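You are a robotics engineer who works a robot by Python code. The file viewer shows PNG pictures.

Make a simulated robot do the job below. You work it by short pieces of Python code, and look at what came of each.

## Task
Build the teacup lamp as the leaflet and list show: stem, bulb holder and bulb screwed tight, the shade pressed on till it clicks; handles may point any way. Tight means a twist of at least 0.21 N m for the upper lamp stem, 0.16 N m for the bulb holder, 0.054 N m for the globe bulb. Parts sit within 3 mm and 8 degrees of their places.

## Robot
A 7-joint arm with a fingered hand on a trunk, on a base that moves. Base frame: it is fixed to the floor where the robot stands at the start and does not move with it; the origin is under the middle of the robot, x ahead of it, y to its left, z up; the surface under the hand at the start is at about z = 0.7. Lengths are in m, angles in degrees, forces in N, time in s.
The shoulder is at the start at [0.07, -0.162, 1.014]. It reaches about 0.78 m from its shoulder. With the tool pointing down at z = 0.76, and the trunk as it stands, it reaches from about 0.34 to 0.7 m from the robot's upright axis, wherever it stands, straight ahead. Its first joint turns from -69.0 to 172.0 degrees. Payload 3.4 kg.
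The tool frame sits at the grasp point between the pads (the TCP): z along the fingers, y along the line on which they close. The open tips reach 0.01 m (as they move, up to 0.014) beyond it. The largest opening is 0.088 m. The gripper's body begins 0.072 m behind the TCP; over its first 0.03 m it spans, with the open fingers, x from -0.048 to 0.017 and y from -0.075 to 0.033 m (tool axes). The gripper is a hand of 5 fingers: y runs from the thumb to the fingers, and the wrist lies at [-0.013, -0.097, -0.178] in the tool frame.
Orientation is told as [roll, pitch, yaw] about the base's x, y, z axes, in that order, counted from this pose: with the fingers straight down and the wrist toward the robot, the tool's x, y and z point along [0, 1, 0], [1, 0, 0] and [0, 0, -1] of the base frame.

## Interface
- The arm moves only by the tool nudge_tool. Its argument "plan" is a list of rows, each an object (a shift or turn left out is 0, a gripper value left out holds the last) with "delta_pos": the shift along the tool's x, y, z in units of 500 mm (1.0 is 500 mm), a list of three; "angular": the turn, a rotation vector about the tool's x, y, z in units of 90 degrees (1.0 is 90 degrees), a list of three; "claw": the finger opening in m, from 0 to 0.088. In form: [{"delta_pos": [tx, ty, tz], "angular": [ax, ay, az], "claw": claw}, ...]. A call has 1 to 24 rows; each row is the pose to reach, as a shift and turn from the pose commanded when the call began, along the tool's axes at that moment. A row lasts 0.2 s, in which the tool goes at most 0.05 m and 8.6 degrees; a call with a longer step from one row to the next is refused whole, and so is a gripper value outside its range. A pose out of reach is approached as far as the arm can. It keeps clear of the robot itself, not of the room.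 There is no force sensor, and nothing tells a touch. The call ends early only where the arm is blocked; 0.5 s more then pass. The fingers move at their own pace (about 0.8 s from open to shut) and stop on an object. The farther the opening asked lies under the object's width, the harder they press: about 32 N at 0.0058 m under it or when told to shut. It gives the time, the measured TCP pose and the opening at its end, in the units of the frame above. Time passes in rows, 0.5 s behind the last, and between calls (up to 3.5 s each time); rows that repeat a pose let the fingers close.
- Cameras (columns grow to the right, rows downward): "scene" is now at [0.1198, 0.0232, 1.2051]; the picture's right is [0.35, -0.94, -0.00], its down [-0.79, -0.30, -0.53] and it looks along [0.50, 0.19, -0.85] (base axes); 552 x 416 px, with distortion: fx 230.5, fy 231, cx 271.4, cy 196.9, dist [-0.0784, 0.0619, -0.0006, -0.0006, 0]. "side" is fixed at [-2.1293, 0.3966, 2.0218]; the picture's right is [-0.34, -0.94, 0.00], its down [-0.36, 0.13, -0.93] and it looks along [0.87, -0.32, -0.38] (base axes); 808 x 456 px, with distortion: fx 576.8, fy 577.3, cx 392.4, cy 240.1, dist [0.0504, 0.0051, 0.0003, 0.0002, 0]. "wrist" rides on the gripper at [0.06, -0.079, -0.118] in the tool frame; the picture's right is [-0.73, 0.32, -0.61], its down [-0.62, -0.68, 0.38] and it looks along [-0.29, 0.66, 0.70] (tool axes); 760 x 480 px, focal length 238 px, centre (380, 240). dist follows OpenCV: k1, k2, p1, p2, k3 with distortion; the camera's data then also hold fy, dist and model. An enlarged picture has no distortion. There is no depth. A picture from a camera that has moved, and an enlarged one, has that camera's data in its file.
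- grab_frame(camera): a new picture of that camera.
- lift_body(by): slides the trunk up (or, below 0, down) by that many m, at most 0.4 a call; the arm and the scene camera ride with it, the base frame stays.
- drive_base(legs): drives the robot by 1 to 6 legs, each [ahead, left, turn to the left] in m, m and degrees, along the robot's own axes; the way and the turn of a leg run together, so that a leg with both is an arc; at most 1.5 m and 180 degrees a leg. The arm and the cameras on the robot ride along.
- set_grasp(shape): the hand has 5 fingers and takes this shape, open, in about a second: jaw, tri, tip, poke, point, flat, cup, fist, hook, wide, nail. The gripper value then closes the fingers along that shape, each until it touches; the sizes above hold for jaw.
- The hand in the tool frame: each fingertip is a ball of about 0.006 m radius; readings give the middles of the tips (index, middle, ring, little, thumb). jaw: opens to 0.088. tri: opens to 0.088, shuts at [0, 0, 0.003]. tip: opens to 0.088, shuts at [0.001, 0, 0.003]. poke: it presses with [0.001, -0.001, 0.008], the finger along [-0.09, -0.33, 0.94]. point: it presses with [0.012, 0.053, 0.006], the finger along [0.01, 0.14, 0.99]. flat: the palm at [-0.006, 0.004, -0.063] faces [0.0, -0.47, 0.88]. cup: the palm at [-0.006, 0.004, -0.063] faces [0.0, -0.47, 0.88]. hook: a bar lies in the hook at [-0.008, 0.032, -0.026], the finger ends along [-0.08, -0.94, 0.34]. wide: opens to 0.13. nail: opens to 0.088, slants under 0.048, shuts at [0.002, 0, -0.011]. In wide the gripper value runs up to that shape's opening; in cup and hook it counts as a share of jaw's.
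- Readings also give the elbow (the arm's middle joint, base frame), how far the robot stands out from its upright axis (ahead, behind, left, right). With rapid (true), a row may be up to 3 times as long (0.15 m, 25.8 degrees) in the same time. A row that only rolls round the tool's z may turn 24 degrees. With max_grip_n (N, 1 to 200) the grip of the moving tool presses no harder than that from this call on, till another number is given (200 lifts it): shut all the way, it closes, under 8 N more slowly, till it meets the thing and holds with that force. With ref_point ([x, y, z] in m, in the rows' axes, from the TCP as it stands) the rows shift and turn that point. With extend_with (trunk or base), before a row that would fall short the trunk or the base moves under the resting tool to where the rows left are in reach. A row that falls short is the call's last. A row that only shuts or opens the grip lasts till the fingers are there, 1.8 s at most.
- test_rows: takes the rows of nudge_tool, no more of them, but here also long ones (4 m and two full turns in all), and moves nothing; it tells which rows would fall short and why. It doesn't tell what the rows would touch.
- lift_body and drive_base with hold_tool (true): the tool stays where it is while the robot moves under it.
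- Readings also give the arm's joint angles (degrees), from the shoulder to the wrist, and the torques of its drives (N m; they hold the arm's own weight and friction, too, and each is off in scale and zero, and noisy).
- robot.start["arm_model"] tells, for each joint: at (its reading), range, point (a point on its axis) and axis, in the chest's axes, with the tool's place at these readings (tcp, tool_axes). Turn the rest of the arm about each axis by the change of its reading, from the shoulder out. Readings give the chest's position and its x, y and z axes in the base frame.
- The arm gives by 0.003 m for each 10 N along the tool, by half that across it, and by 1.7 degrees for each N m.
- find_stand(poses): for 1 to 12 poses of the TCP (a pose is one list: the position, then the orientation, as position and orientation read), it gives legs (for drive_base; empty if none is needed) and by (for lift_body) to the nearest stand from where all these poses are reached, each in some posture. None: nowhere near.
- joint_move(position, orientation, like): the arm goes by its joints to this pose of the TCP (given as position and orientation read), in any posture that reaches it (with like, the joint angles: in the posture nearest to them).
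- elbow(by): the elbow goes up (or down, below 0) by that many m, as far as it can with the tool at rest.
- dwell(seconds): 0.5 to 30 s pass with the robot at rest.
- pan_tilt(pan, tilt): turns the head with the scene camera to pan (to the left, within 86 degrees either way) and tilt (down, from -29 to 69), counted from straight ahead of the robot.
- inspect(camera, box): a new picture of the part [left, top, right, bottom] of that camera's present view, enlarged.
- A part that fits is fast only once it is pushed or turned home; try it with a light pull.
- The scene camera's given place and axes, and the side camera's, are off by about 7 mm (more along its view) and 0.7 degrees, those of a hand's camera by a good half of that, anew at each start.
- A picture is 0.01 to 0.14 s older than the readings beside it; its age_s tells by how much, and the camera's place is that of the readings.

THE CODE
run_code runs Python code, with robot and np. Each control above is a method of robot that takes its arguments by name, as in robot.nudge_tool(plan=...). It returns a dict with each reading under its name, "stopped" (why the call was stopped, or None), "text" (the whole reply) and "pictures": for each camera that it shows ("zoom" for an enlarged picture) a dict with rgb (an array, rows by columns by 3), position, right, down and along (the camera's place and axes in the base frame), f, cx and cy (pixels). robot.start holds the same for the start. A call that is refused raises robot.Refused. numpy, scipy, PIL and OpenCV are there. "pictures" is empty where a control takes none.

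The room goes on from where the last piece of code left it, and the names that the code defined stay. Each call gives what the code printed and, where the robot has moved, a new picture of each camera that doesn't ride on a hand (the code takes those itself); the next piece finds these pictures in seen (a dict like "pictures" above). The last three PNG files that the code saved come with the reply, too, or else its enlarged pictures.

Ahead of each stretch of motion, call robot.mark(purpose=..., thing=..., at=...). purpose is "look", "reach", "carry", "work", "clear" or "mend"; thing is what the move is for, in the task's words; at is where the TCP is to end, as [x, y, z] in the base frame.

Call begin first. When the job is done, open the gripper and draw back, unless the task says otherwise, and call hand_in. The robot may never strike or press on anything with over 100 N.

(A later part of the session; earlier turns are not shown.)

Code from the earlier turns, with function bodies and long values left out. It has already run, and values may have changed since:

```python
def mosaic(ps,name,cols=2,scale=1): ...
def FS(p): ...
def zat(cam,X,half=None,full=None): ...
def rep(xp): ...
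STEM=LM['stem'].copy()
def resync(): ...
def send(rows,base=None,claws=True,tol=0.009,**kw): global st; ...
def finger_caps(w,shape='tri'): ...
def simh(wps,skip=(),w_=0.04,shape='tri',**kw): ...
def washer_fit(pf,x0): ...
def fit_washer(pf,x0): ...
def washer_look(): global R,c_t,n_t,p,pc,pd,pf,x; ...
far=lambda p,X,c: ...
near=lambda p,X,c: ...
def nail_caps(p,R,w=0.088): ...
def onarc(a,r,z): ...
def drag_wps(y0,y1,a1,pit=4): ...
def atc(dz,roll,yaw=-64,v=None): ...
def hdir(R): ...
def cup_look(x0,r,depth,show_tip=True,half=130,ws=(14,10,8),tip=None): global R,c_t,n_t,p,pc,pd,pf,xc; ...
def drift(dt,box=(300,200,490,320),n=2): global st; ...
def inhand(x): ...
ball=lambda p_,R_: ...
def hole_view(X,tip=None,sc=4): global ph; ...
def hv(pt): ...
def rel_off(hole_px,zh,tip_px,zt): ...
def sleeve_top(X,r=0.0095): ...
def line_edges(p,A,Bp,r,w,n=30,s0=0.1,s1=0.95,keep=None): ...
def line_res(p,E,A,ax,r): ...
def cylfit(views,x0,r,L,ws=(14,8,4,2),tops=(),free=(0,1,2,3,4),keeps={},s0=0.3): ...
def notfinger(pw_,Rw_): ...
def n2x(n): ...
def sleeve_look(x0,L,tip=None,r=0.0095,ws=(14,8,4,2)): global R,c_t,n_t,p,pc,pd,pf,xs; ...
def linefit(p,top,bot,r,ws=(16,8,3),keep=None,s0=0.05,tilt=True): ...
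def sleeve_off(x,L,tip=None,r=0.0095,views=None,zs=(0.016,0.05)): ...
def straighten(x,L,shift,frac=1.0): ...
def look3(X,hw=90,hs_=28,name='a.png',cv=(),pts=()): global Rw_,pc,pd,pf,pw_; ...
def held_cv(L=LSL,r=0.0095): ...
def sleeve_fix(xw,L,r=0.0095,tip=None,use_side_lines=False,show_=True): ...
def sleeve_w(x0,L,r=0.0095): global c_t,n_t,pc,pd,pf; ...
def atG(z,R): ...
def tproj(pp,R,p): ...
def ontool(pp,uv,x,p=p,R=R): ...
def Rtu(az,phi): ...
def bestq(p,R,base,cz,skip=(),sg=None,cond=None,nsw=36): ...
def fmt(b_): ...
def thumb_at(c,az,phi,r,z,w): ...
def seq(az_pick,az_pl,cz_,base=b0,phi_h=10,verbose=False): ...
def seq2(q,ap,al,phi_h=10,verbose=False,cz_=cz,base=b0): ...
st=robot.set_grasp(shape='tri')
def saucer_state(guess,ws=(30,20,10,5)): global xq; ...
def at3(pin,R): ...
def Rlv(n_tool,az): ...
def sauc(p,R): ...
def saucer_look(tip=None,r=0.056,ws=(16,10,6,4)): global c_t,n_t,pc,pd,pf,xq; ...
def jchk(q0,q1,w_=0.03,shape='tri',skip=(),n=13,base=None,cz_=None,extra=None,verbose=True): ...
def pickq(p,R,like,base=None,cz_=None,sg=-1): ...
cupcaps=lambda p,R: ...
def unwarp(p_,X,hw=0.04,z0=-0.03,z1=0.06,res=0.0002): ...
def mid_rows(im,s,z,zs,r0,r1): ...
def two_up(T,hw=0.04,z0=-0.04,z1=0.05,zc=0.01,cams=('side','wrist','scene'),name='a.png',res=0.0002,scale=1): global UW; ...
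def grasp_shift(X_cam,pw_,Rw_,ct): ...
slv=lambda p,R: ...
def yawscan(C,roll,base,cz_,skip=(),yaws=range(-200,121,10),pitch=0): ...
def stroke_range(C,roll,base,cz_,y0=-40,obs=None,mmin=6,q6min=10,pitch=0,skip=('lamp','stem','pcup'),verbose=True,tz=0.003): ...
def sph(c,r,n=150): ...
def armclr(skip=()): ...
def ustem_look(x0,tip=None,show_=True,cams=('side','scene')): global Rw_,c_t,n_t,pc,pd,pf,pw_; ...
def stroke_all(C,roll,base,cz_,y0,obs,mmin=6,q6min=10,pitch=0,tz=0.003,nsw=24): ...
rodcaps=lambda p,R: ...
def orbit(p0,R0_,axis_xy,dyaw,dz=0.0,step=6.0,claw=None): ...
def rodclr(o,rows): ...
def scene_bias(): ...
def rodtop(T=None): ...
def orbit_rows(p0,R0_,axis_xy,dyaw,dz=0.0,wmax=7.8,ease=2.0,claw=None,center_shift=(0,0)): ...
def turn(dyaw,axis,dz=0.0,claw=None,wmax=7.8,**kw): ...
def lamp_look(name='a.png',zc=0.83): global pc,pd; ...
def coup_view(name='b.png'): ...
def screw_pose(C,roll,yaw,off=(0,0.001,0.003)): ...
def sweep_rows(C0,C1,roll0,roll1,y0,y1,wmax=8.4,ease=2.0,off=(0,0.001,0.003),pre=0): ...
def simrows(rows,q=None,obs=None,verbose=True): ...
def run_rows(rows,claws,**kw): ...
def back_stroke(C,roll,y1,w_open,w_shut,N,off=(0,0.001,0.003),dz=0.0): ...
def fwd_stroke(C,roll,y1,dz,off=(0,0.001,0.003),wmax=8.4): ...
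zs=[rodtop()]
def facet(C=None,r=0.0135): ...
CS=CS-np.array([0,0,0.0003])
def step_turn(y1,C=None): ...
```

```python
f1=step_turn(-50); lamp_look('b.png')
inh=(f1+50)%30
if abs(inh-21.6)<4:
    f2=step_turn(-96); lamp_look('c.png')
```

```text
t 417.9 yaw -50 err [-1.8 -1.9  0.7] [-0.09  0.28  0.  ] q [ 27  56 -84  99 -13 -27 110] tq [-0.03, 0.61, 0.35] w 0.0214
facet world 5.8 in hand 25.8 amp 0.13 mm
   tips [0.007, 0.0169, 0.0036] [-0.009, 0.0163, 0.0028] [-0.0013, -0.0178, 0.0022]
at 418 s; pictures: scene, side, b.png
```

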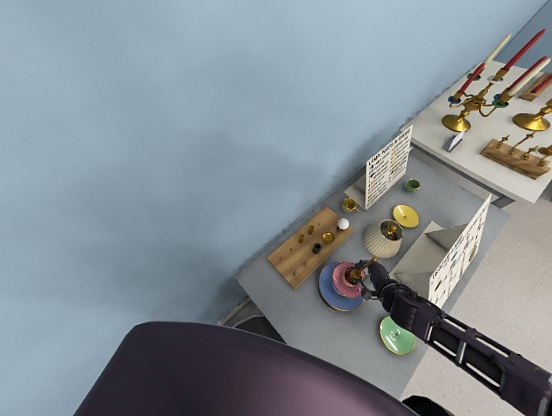

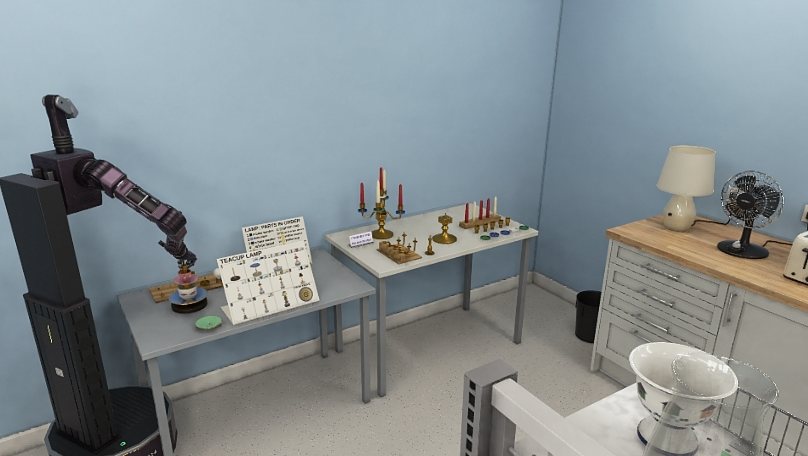

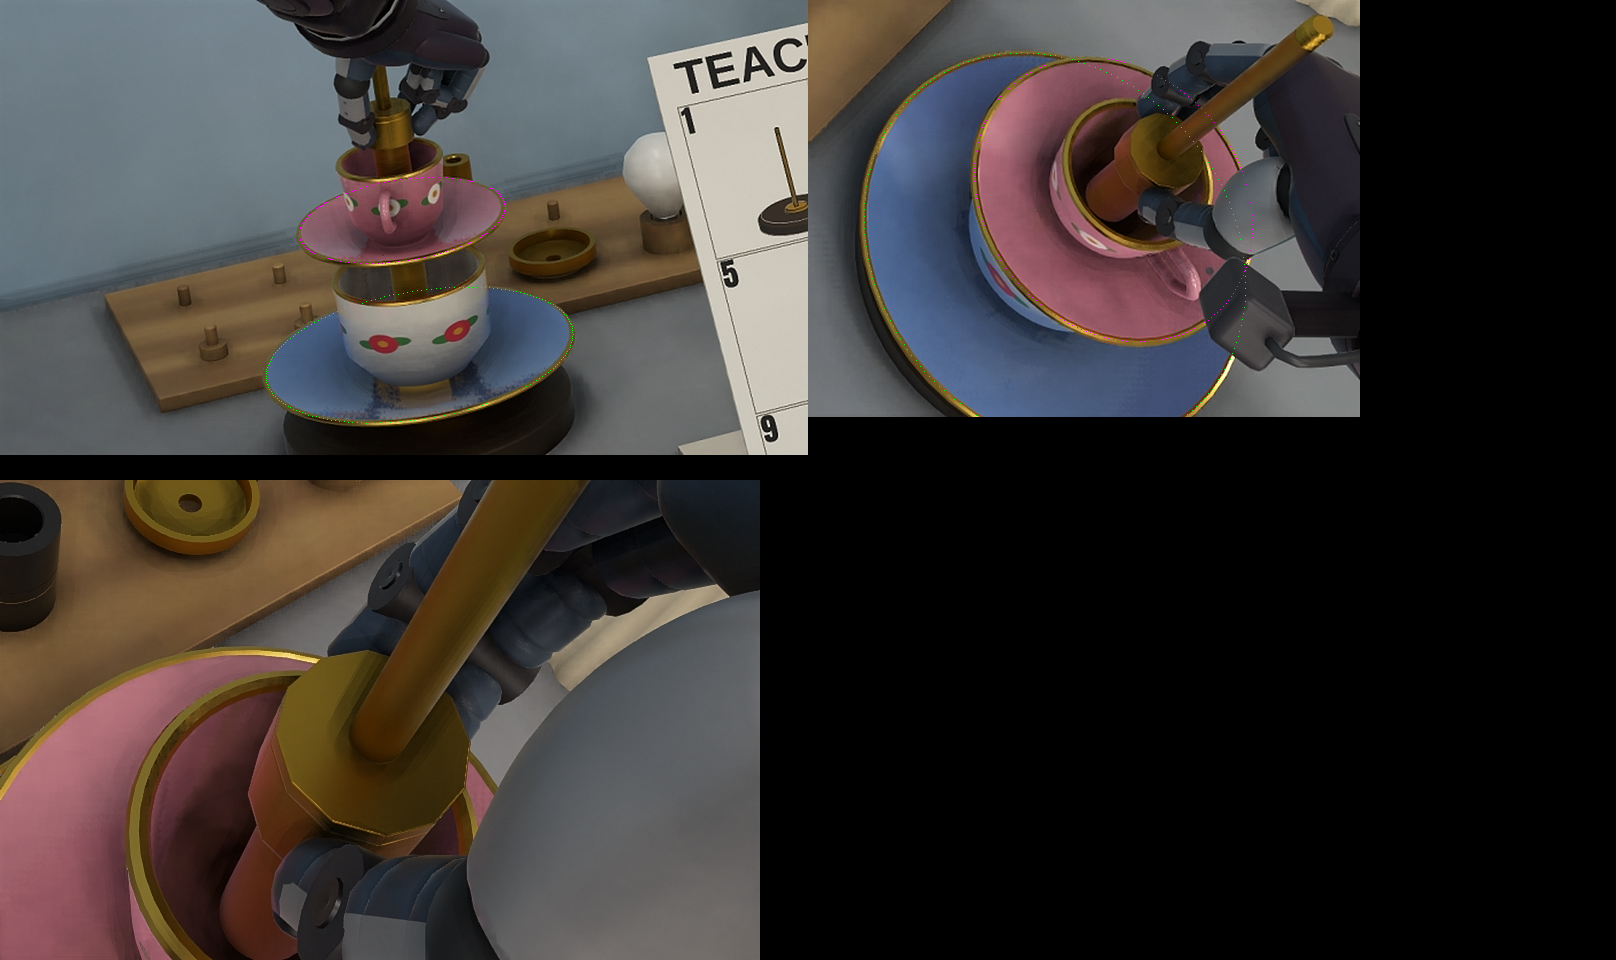

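```python
f2=step_turn(-73); f3=step_turn(-96); lamp_look('c.png')
```

```text
t 419.2 yaw -73 err [-2.3 -1.3  0.3] [-0.02  0.16  0.26] q [ 17  51 -74 104 -16 -49 122] tq [-0.17, 0.67, 0.4] w 0.0221
facet world 16.1 in hand 28.8 amp 0.13 mm
   tips [0.0082, 0.0166, 0.0036] [-0.009, 0.0163, 0.0028] [-0.0013, -0.0178, 0.0022]
t 420.6 yaw -96 err [-1.2 -0.   0.7] [-0.01 -0.    0.25] q [ 12  43 -69 105 -17 -71 132] tq [0.0, 0.1, 0.32] w 0.0229
facet world 3.8 in hand 9.5 amp 0.15 mm
   tips [0.0082, 0.0166, 0.0036] [-0.0079, 0.0168, 0.0034] [-0.0001, -0.0174, 0.0023]
at 421 s; pictures: scene, side, c.png
```

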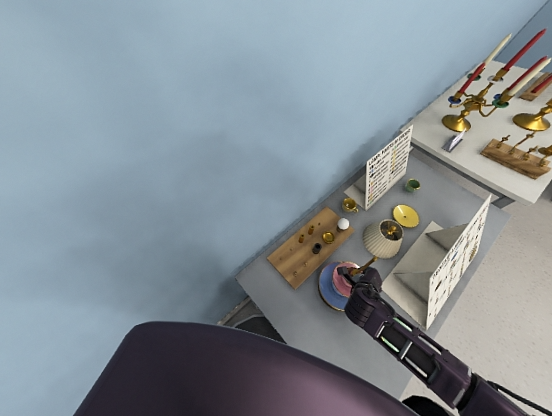

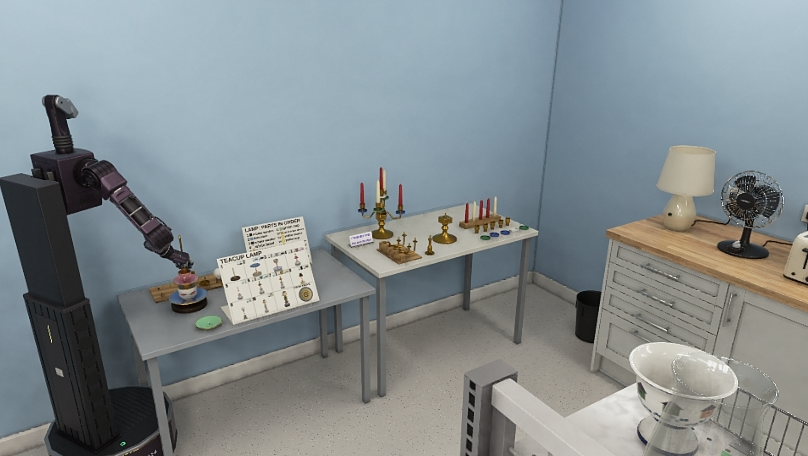

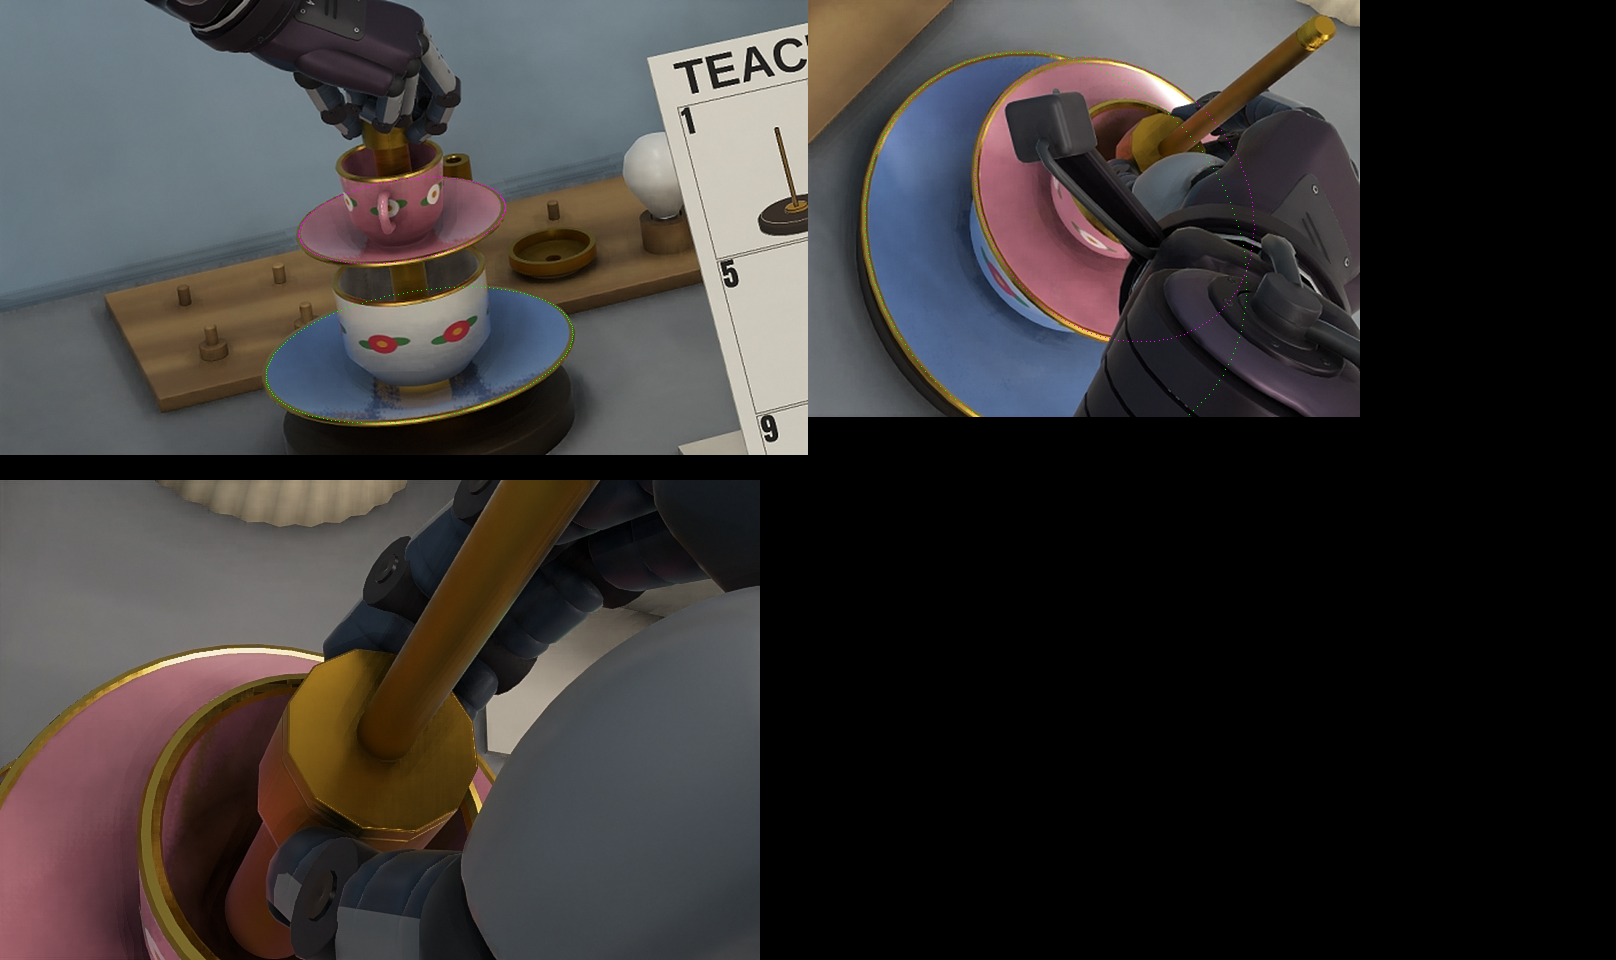

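```python
back_stroke(CS,22,40,0.038,0.017,20); rodtop(); fa=facet()
def stack_pic():
    return FS(zat('side',np.array([STEM[0],STEM[1],0.80]),half=34))
SP0=stack_pic()
fb=step_turn(18); rodtop(); print('coupling turned',(fa-fb)%30); SP1=stack_pic(); lamp_look('c.png'); mosaic([SP0,SP1],'b.png')
```

```text
t 425.4 yaw 40 err [0.3 0.7 1.7] [-0.13 -0.22 -0.1 ] q [  62   33 -124   56  -26   52   82] tq [0.32, 0.25, 0.25] w 0.0371
grip w 0.0183 tips [[0.0083, 0.0155, 0.0029], [-0.0055, 0.0159, 0.0032], [-0.0205, -0.0057, -0.0513], [-0.0305, -0.006, -0.0563], [0.0007, -0.018, 0.0018]] stopped None
rod tip z 1.0545 side offset 0.0 mm
facet world 1.2 in hand 21.4 amp 0.17 mm
t 428.3 yaw 18 err [0.2 1.7 1.4] [ 0.02 -0.08  0.28] q [  60   41 -121   68  -20   36   90] tq [0.33, -0.18, 0.22] w 0.0195
facet world 23.0 in hand 4.7 amp 0.16 mm
   tips [0.0083, 0.0155, 0.0029] [-0.0065, 0.0172, 0.004] [-0.0012, -0.018, 0.0025]
rod tip z 1.0544 side offset 0.0 mm
coupling turned 8.257910922623424
at 428 s; pictures: scene, side, c.png, b.png
```

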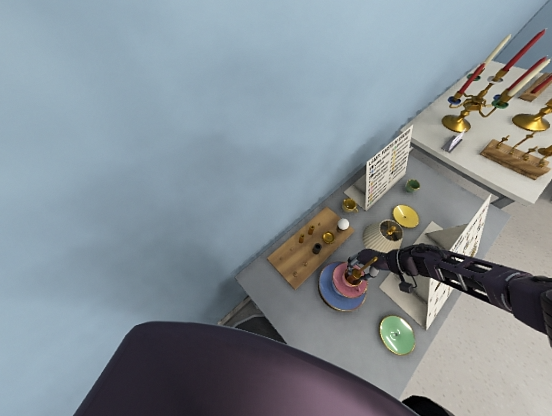

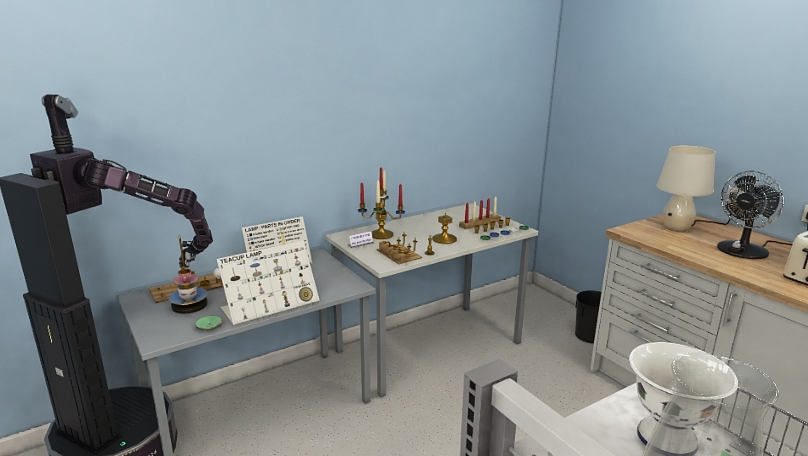

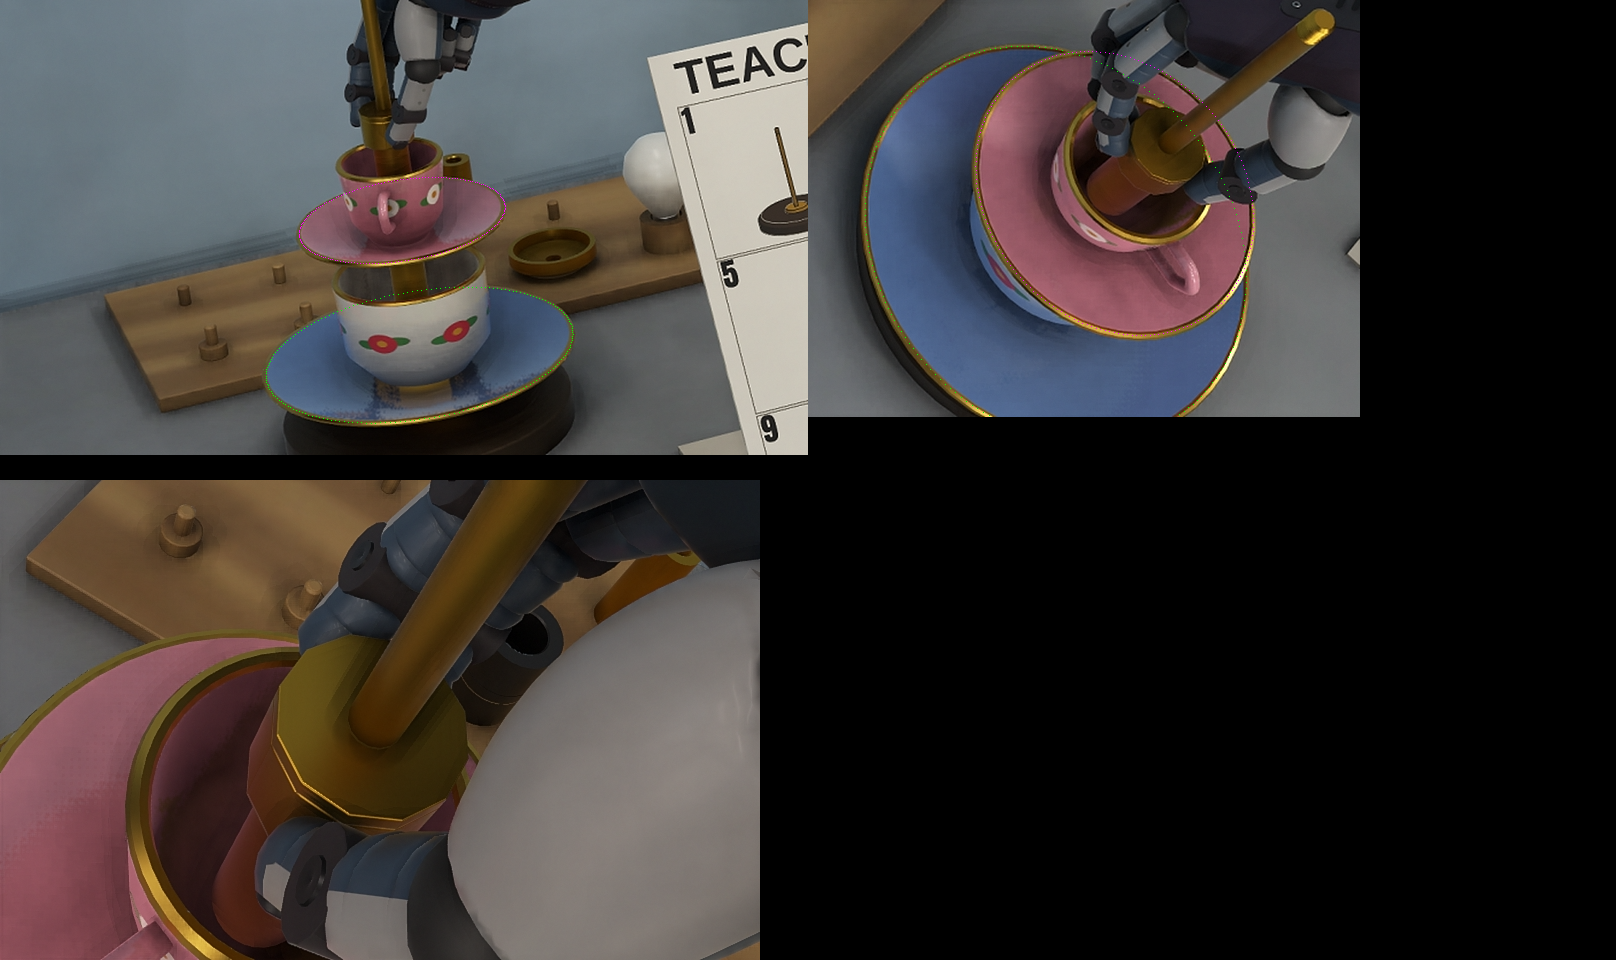

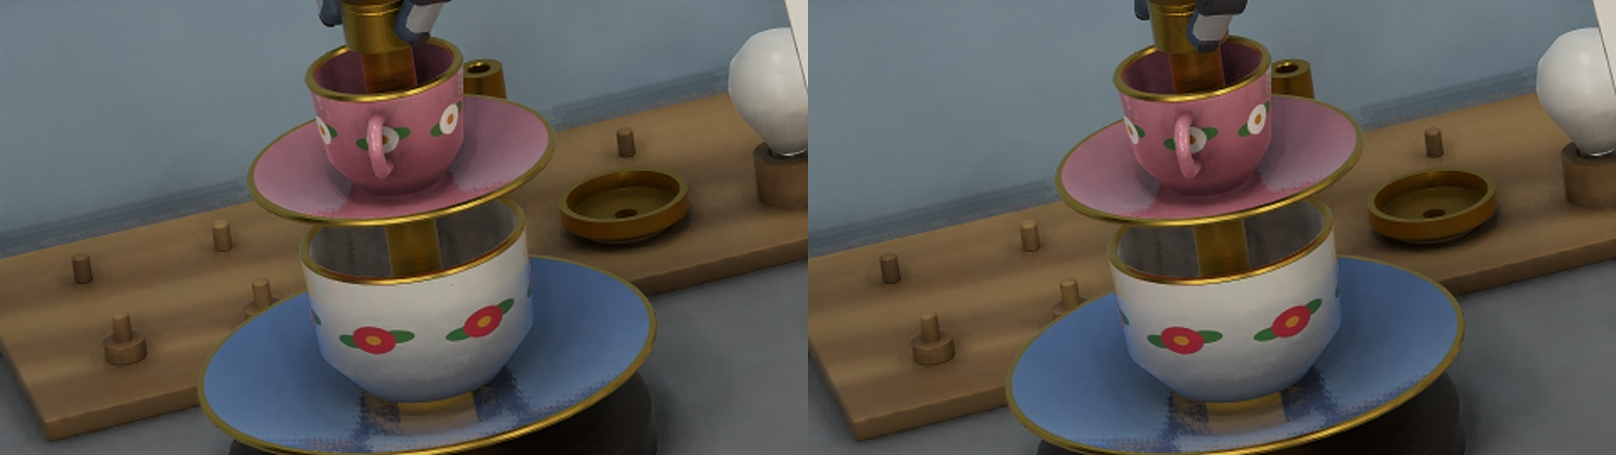

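```python
fc=step_turn(-4); rodtop(); print('coupling turned',(fb-fc)%30); SP2=stack_pic(); lamp_look('c.png'); mosaic([SP0,SP2],'b.png'); print(st['text'])
```

```text
t 429.9 yaw -4 err [0.1 1.  0.5] [ 0.06 -0.14  0.29] q [  56   49 -116   79  -13   17   95] tq [0.28, -0.32, 0.28] w 0.0195
facet world 11.5 in hand 15.2 amp 0.16 mm
   tips [0.0083, 0.0155, 0.0029] [-0.0065, 0.0172, 0.004] [-0.0012, -0.018, 0.0025]
rod tip z 1.0544 side offset 0.0 mm
coupling turned 11.496855620498248
time: 429.9
position: [0.4818, 0.4909, 0.9]
orientation: [22.2, -0.1, -3.7]
grip_width: 0.0195
shape: tri
fingertips: [[0.0083, 0.0155, 0.0029], [-0.0065, 0.0172, 0.004], [-0.0217, -0.0038, -0.0556], [-0.031, -0.005, -0.0589], [-0.0012, -0.018, 0.0025]]
joint angles: [55.8, 49.0, -116.2, 79.4, -12.8, 16.7, 95.2]
joint torques: [10.46, 4.36, 3.03, -1.14, 0.28, -0.32, 0.28]
elbow: [0.2323, 0.4519, 1.2745]
joints allow a turn about the tool's z of: [190.0, -60.0]
trunk travel left (down, up): [-0.895, 0.045]
robot x, y, heading: [0.3577, 0.8864, -49.3]
stands out: [0.446, 0.261, 0.261, 0.451]
chest position: [0.3598, 0.8836, 1.4105]
chest axes: [[0.6496, -0.7602, -0.0005], [0.7602, 0.6496, 0.0014], [-0.0007, -0.0013, 1.0]]
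head pan, tilt: [20.6, 57.7]
at 430 s; pictures: scene, side, c.png, b.png
```

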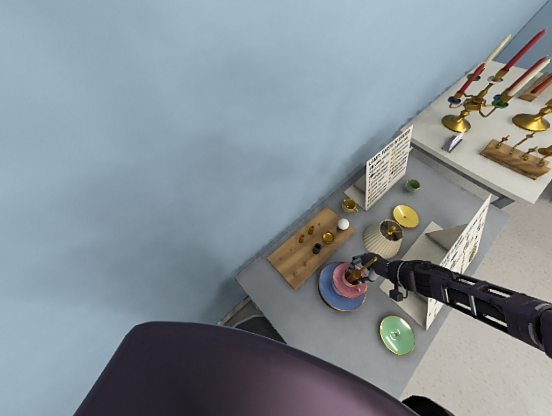

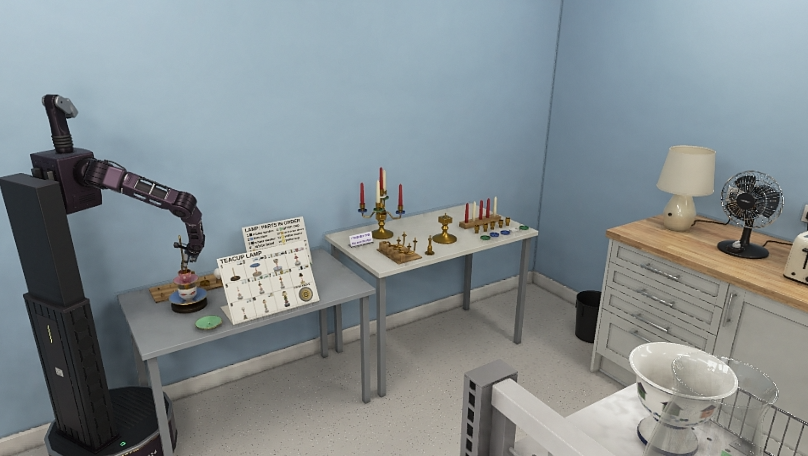

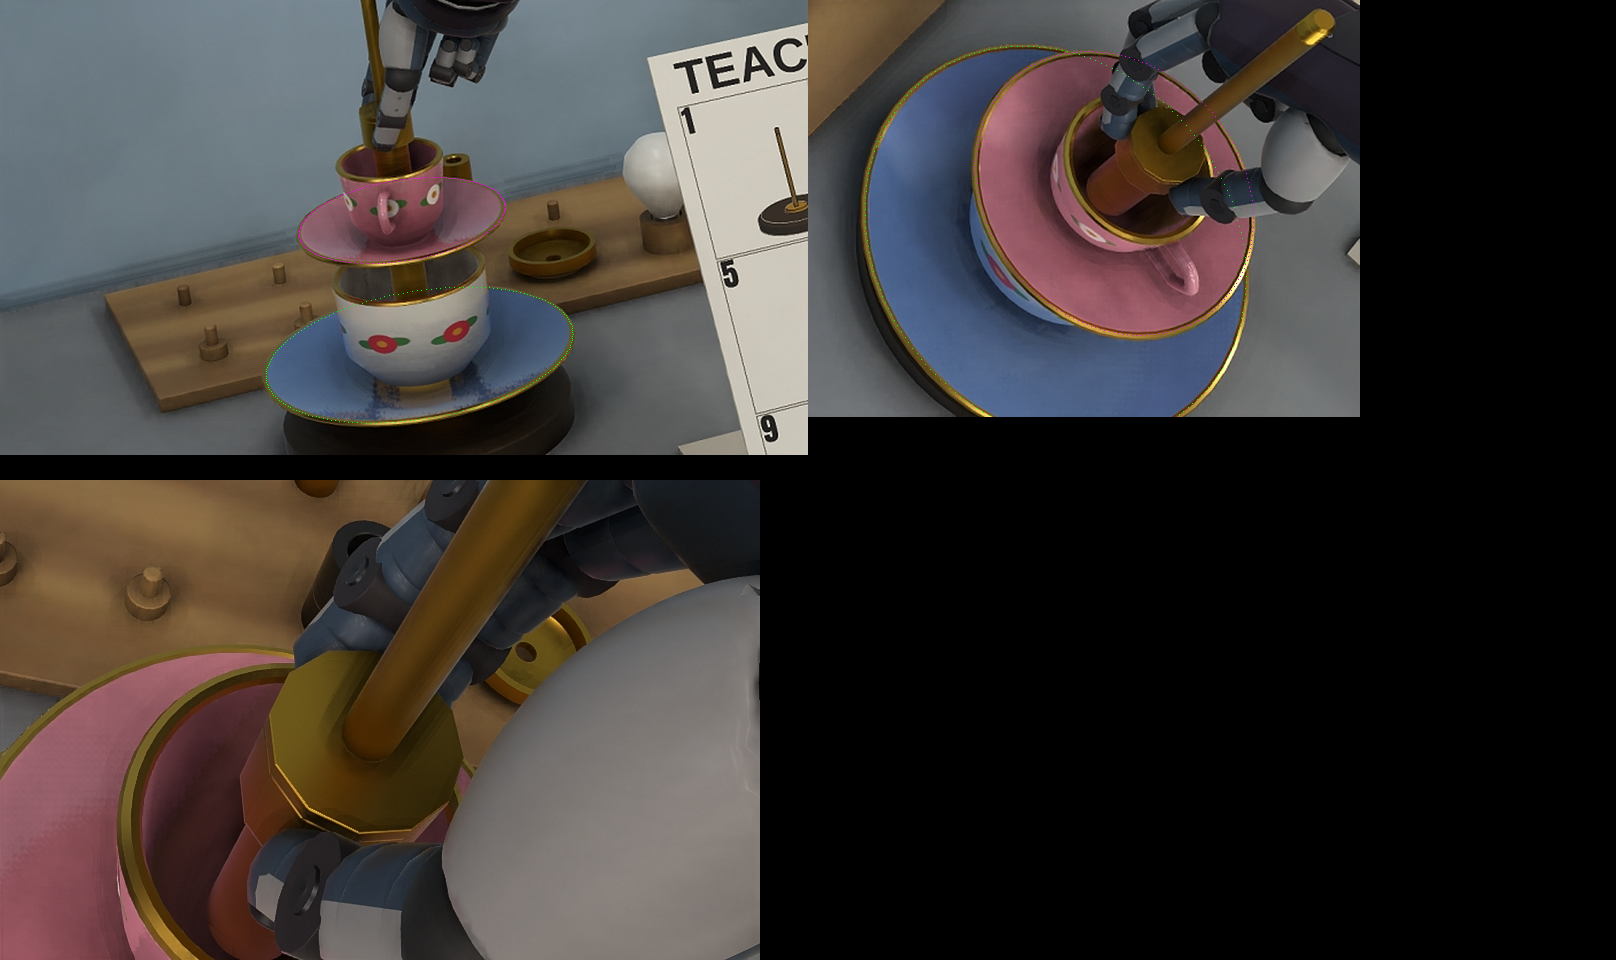

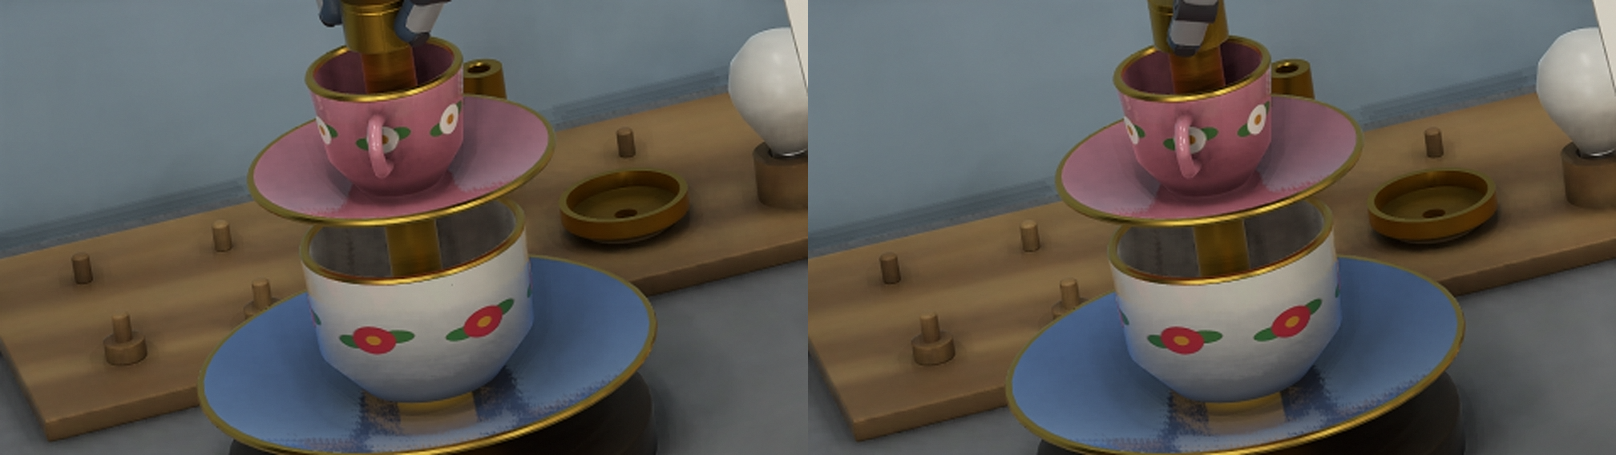

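```python
fd=step_turn(-26); print('coupling turned',(fc-fd+5)%30-5); print(st['joint torques']); SP2=stack_pic(); lamp_look('c.png'); mosaic([SP0,SP2],'b.png')
```

```text
t 431.4 yaw -25 err [1.1 1.5 0.1] [ 0.   -0.15  0.51] q [  43   55 -101   90   -6   -3   96] tq [-0.01, -0.61, 0.24] w 0.0203
facet world 26.2 in hand 21.6 amp 0.18 mm
   tips [0.007, 0.0138, 0.0033] [-0.0079, 0.0166, 0.0027] [0.0032, -0.0173, 0.0021]
coupling turned 15.320294081363677
[8.15, 7.09, 2.94, -1.36, -0.01, -0.61, 0.24]
at 431 s; pictures: scene, side, c.png, b.png
```

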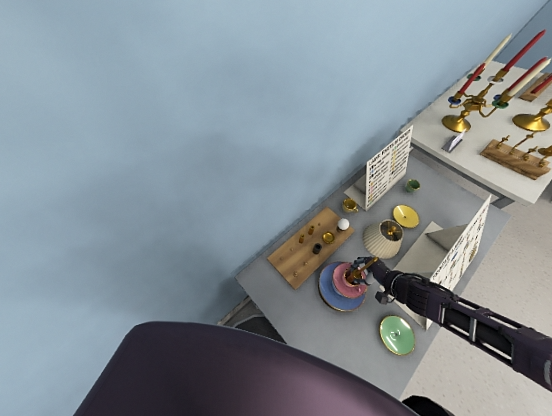

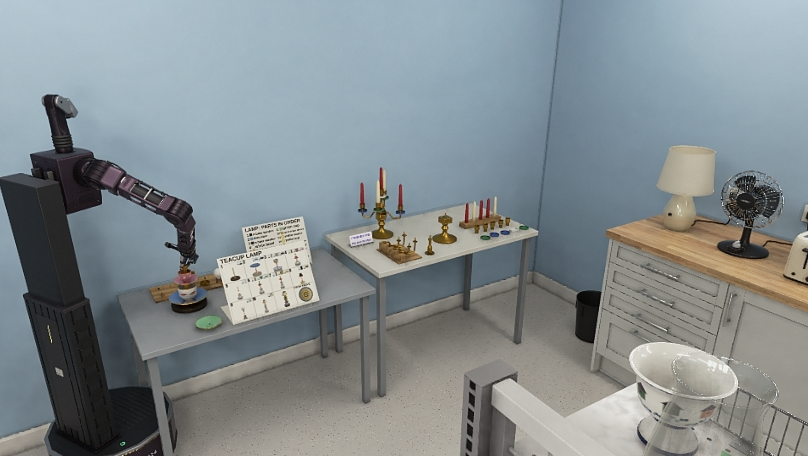

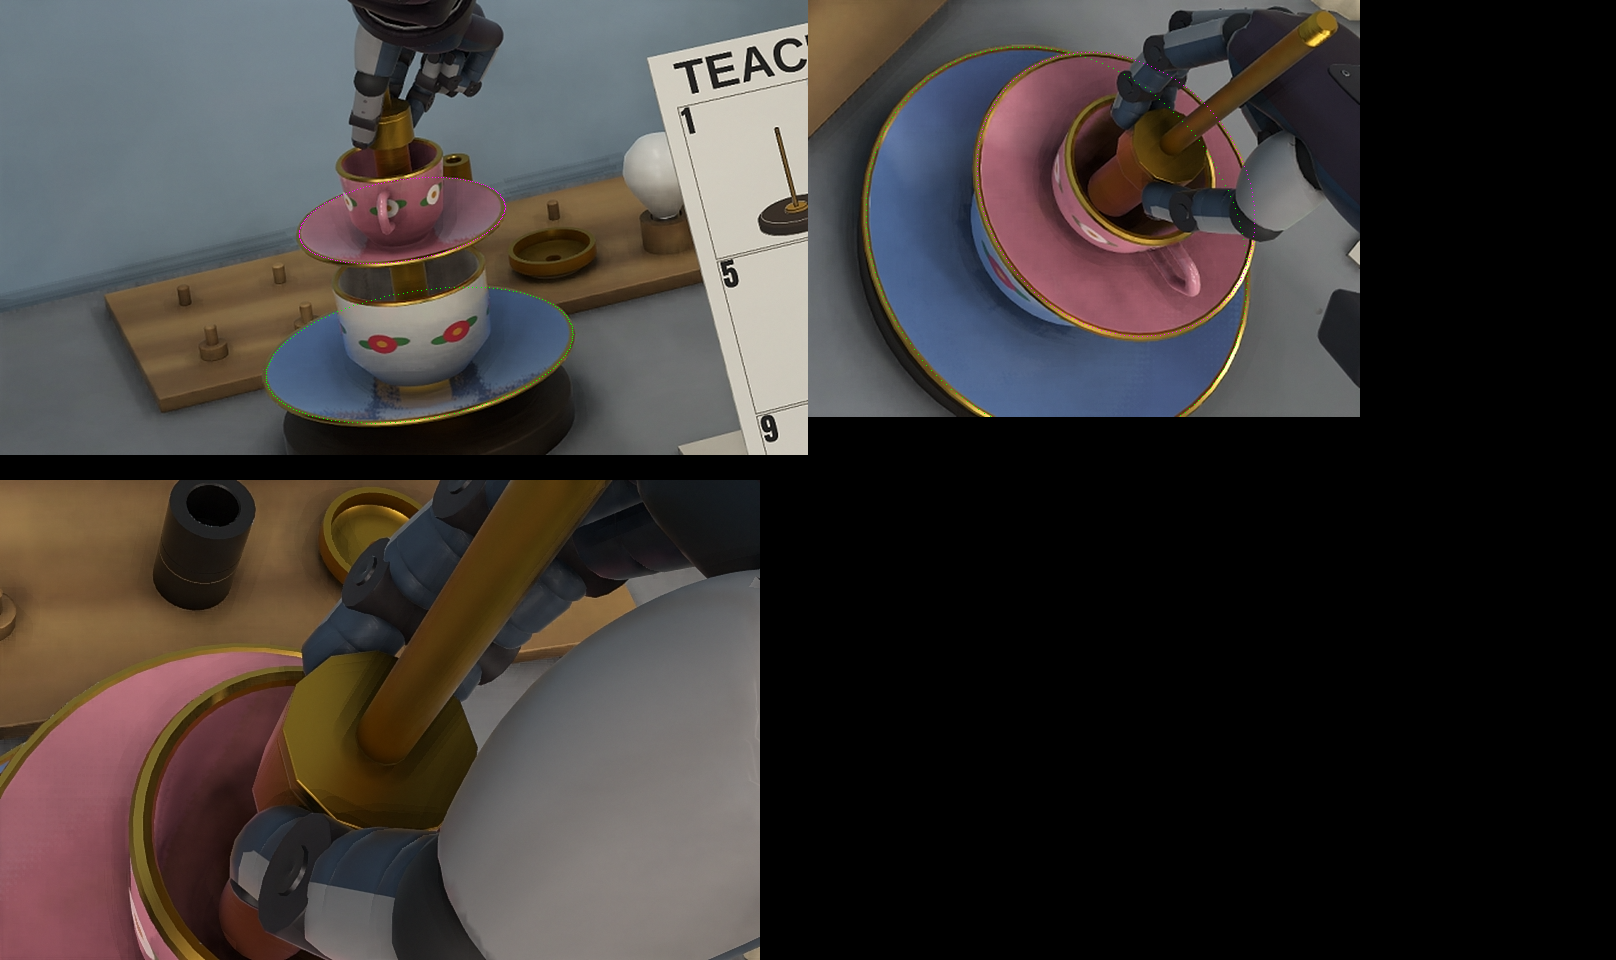

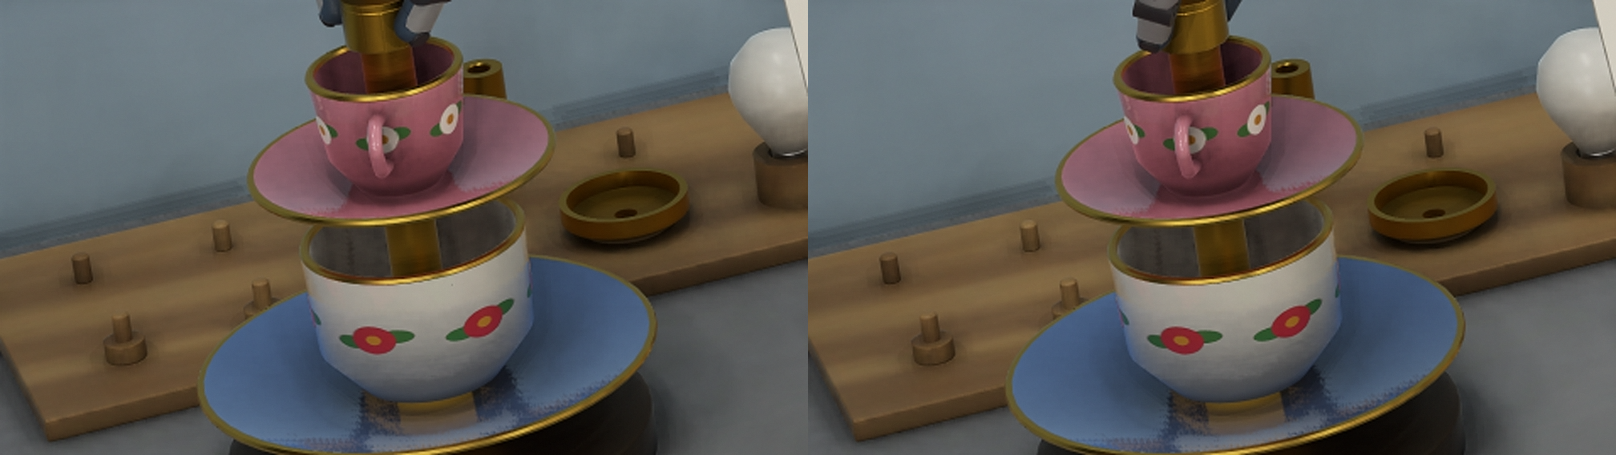

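```python
fe=step_turn(-48); print('coupling turned',(fd-fe+5)%30-5); print(st['joint torques']); SP2=stack_pic(); lamp_look('c.png'); mosaic([SP0,SP2],'b.png')
```

```text
t 433.0 yaw -48 err [4.4 3.7 1.4] [ 0.35 -0.19  0.42] q [ 25  55 -81  98 -10 -24 105] tq [-0.21, -1.72, 0.13] w 0.0195
facet world 25.0 in hand 12.6 amp 0.17 mm
   tips [0.0066, 0.0117, 0.0023] [-0.0066, 0.0182, 0.0038] [-0.0003, -0.0158, 0.002]
coupling turned 1.144304083640936
[6.58, 10.7, 2.86, -1.84, -0.21, -1.72, 0.13]
at 433 s; pictures: scene, side, c.png, b.png
```

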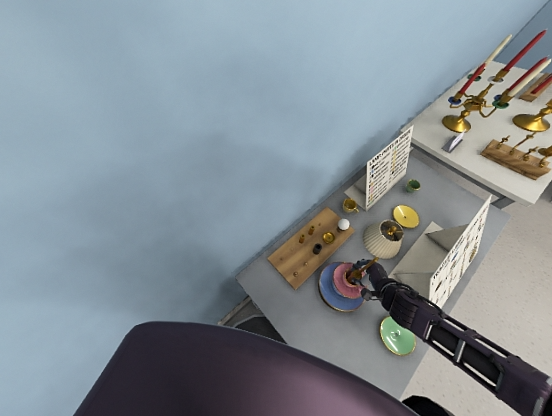

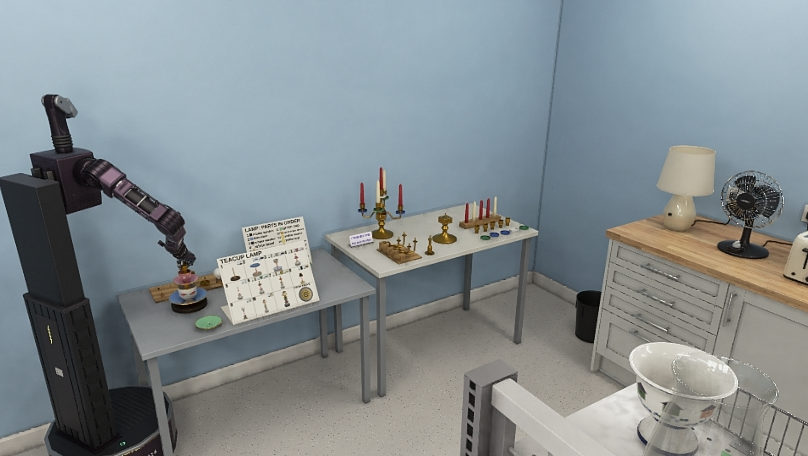

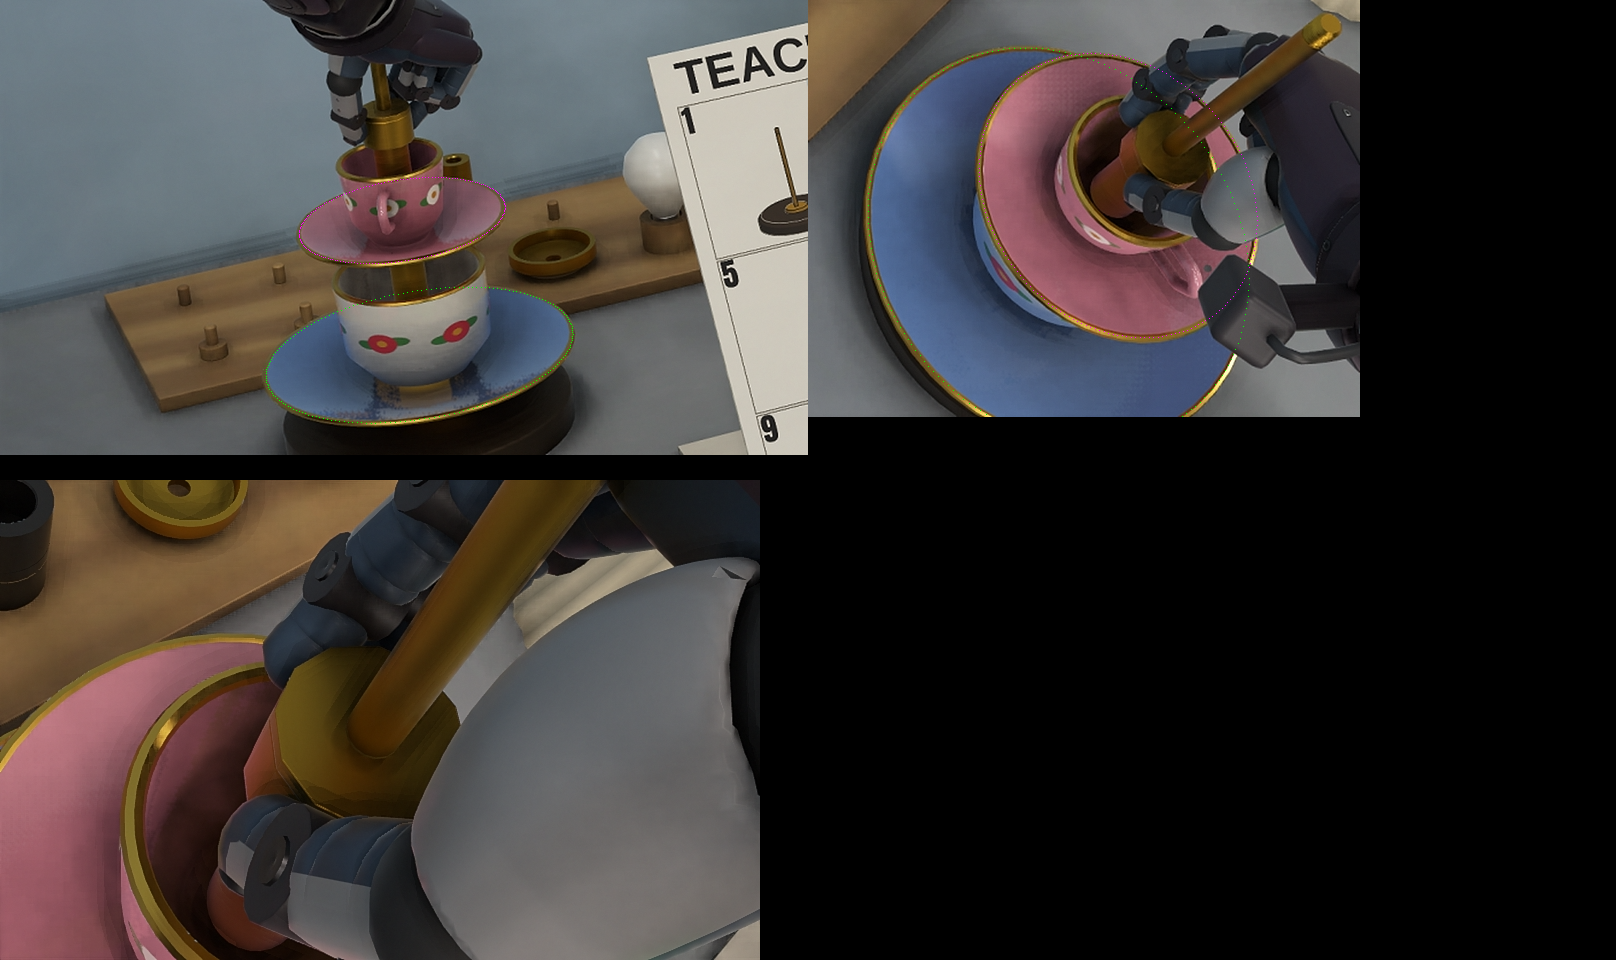

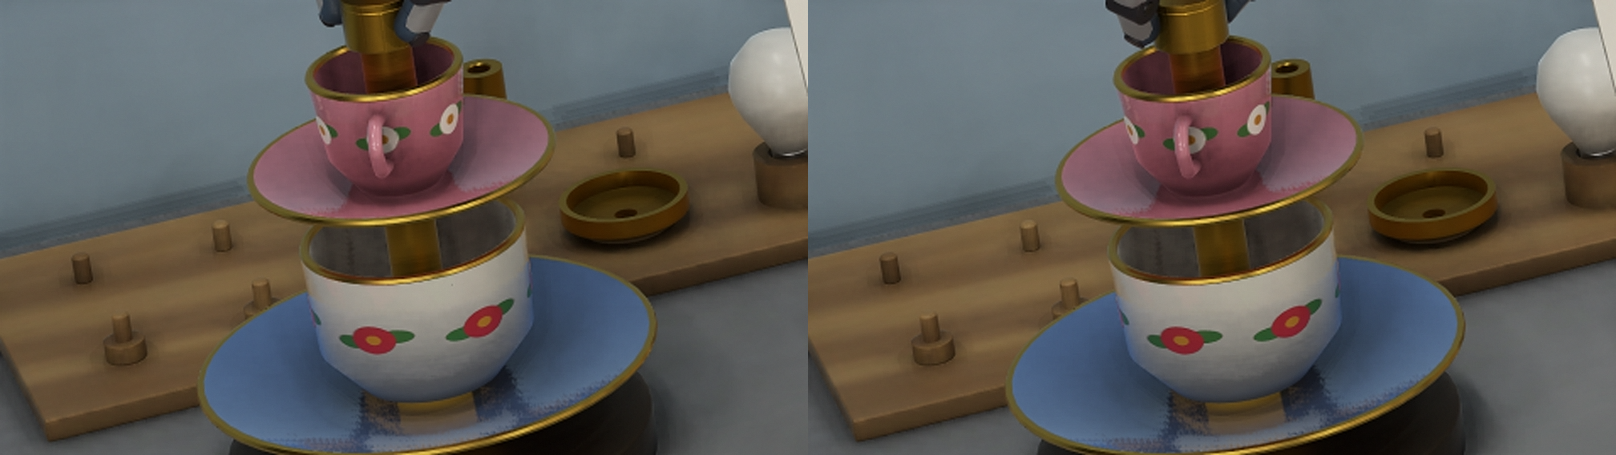

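```python
back_stroke(CS,22,-4,0.038,0.016,30); rodtop(); fa=facet()
fb=step_turn(-28); print('coupling turned',(fa-fb+5)%30-5); print(st['joint torques']); SP2=stack_pic(); lamp_look('c.png'); mosaic([SP0,SP2],'b.png')
```

```text
t 435.9 yaw -4 err [ 0.3  0.3 -0.1] [ 0.08 -0.21 -0.02] q [  58   48 -119   80   -5   16   89] tq [0.24, 0.29, 0.23] w 0.0386
grip w 0.0197 tips [[0.0083, 0.0158, 0.0025], [-0.0069, 0.0163, 0.0035], [-0.0215, -0.0051, -0.0538], [-0.031, -0.0056, -0.0585], [0.0003, -0.0168, 0.0021]] stopped None
rod tip z 1.0543 side offset 0.1 mm
facet world 28.0 in hand 2.1 amp 0.18 mm
t 439.6 yaw -28 err [0.3 1.7 0.8] [0.29 0.09 0.41] q [ 42  55 -99  91   1  -5  89] tq [0.05, -0.09, 0.37] w 0.0197
facet world 24.5 in hand 22.1 amp 0.17 mm
   tips [0.0083, 0.0158, 0.0025] [-0.0064, 0.0185, 0.0029] [-0.0048, -0.0161, 0.0005]
coupling turned 3.562199604061263
[10.02, 4.48, 4.63, -0.31, 0.05, -0.09, 0.37]
at 440 s; pictures: scene, side, c.png, b.png
```

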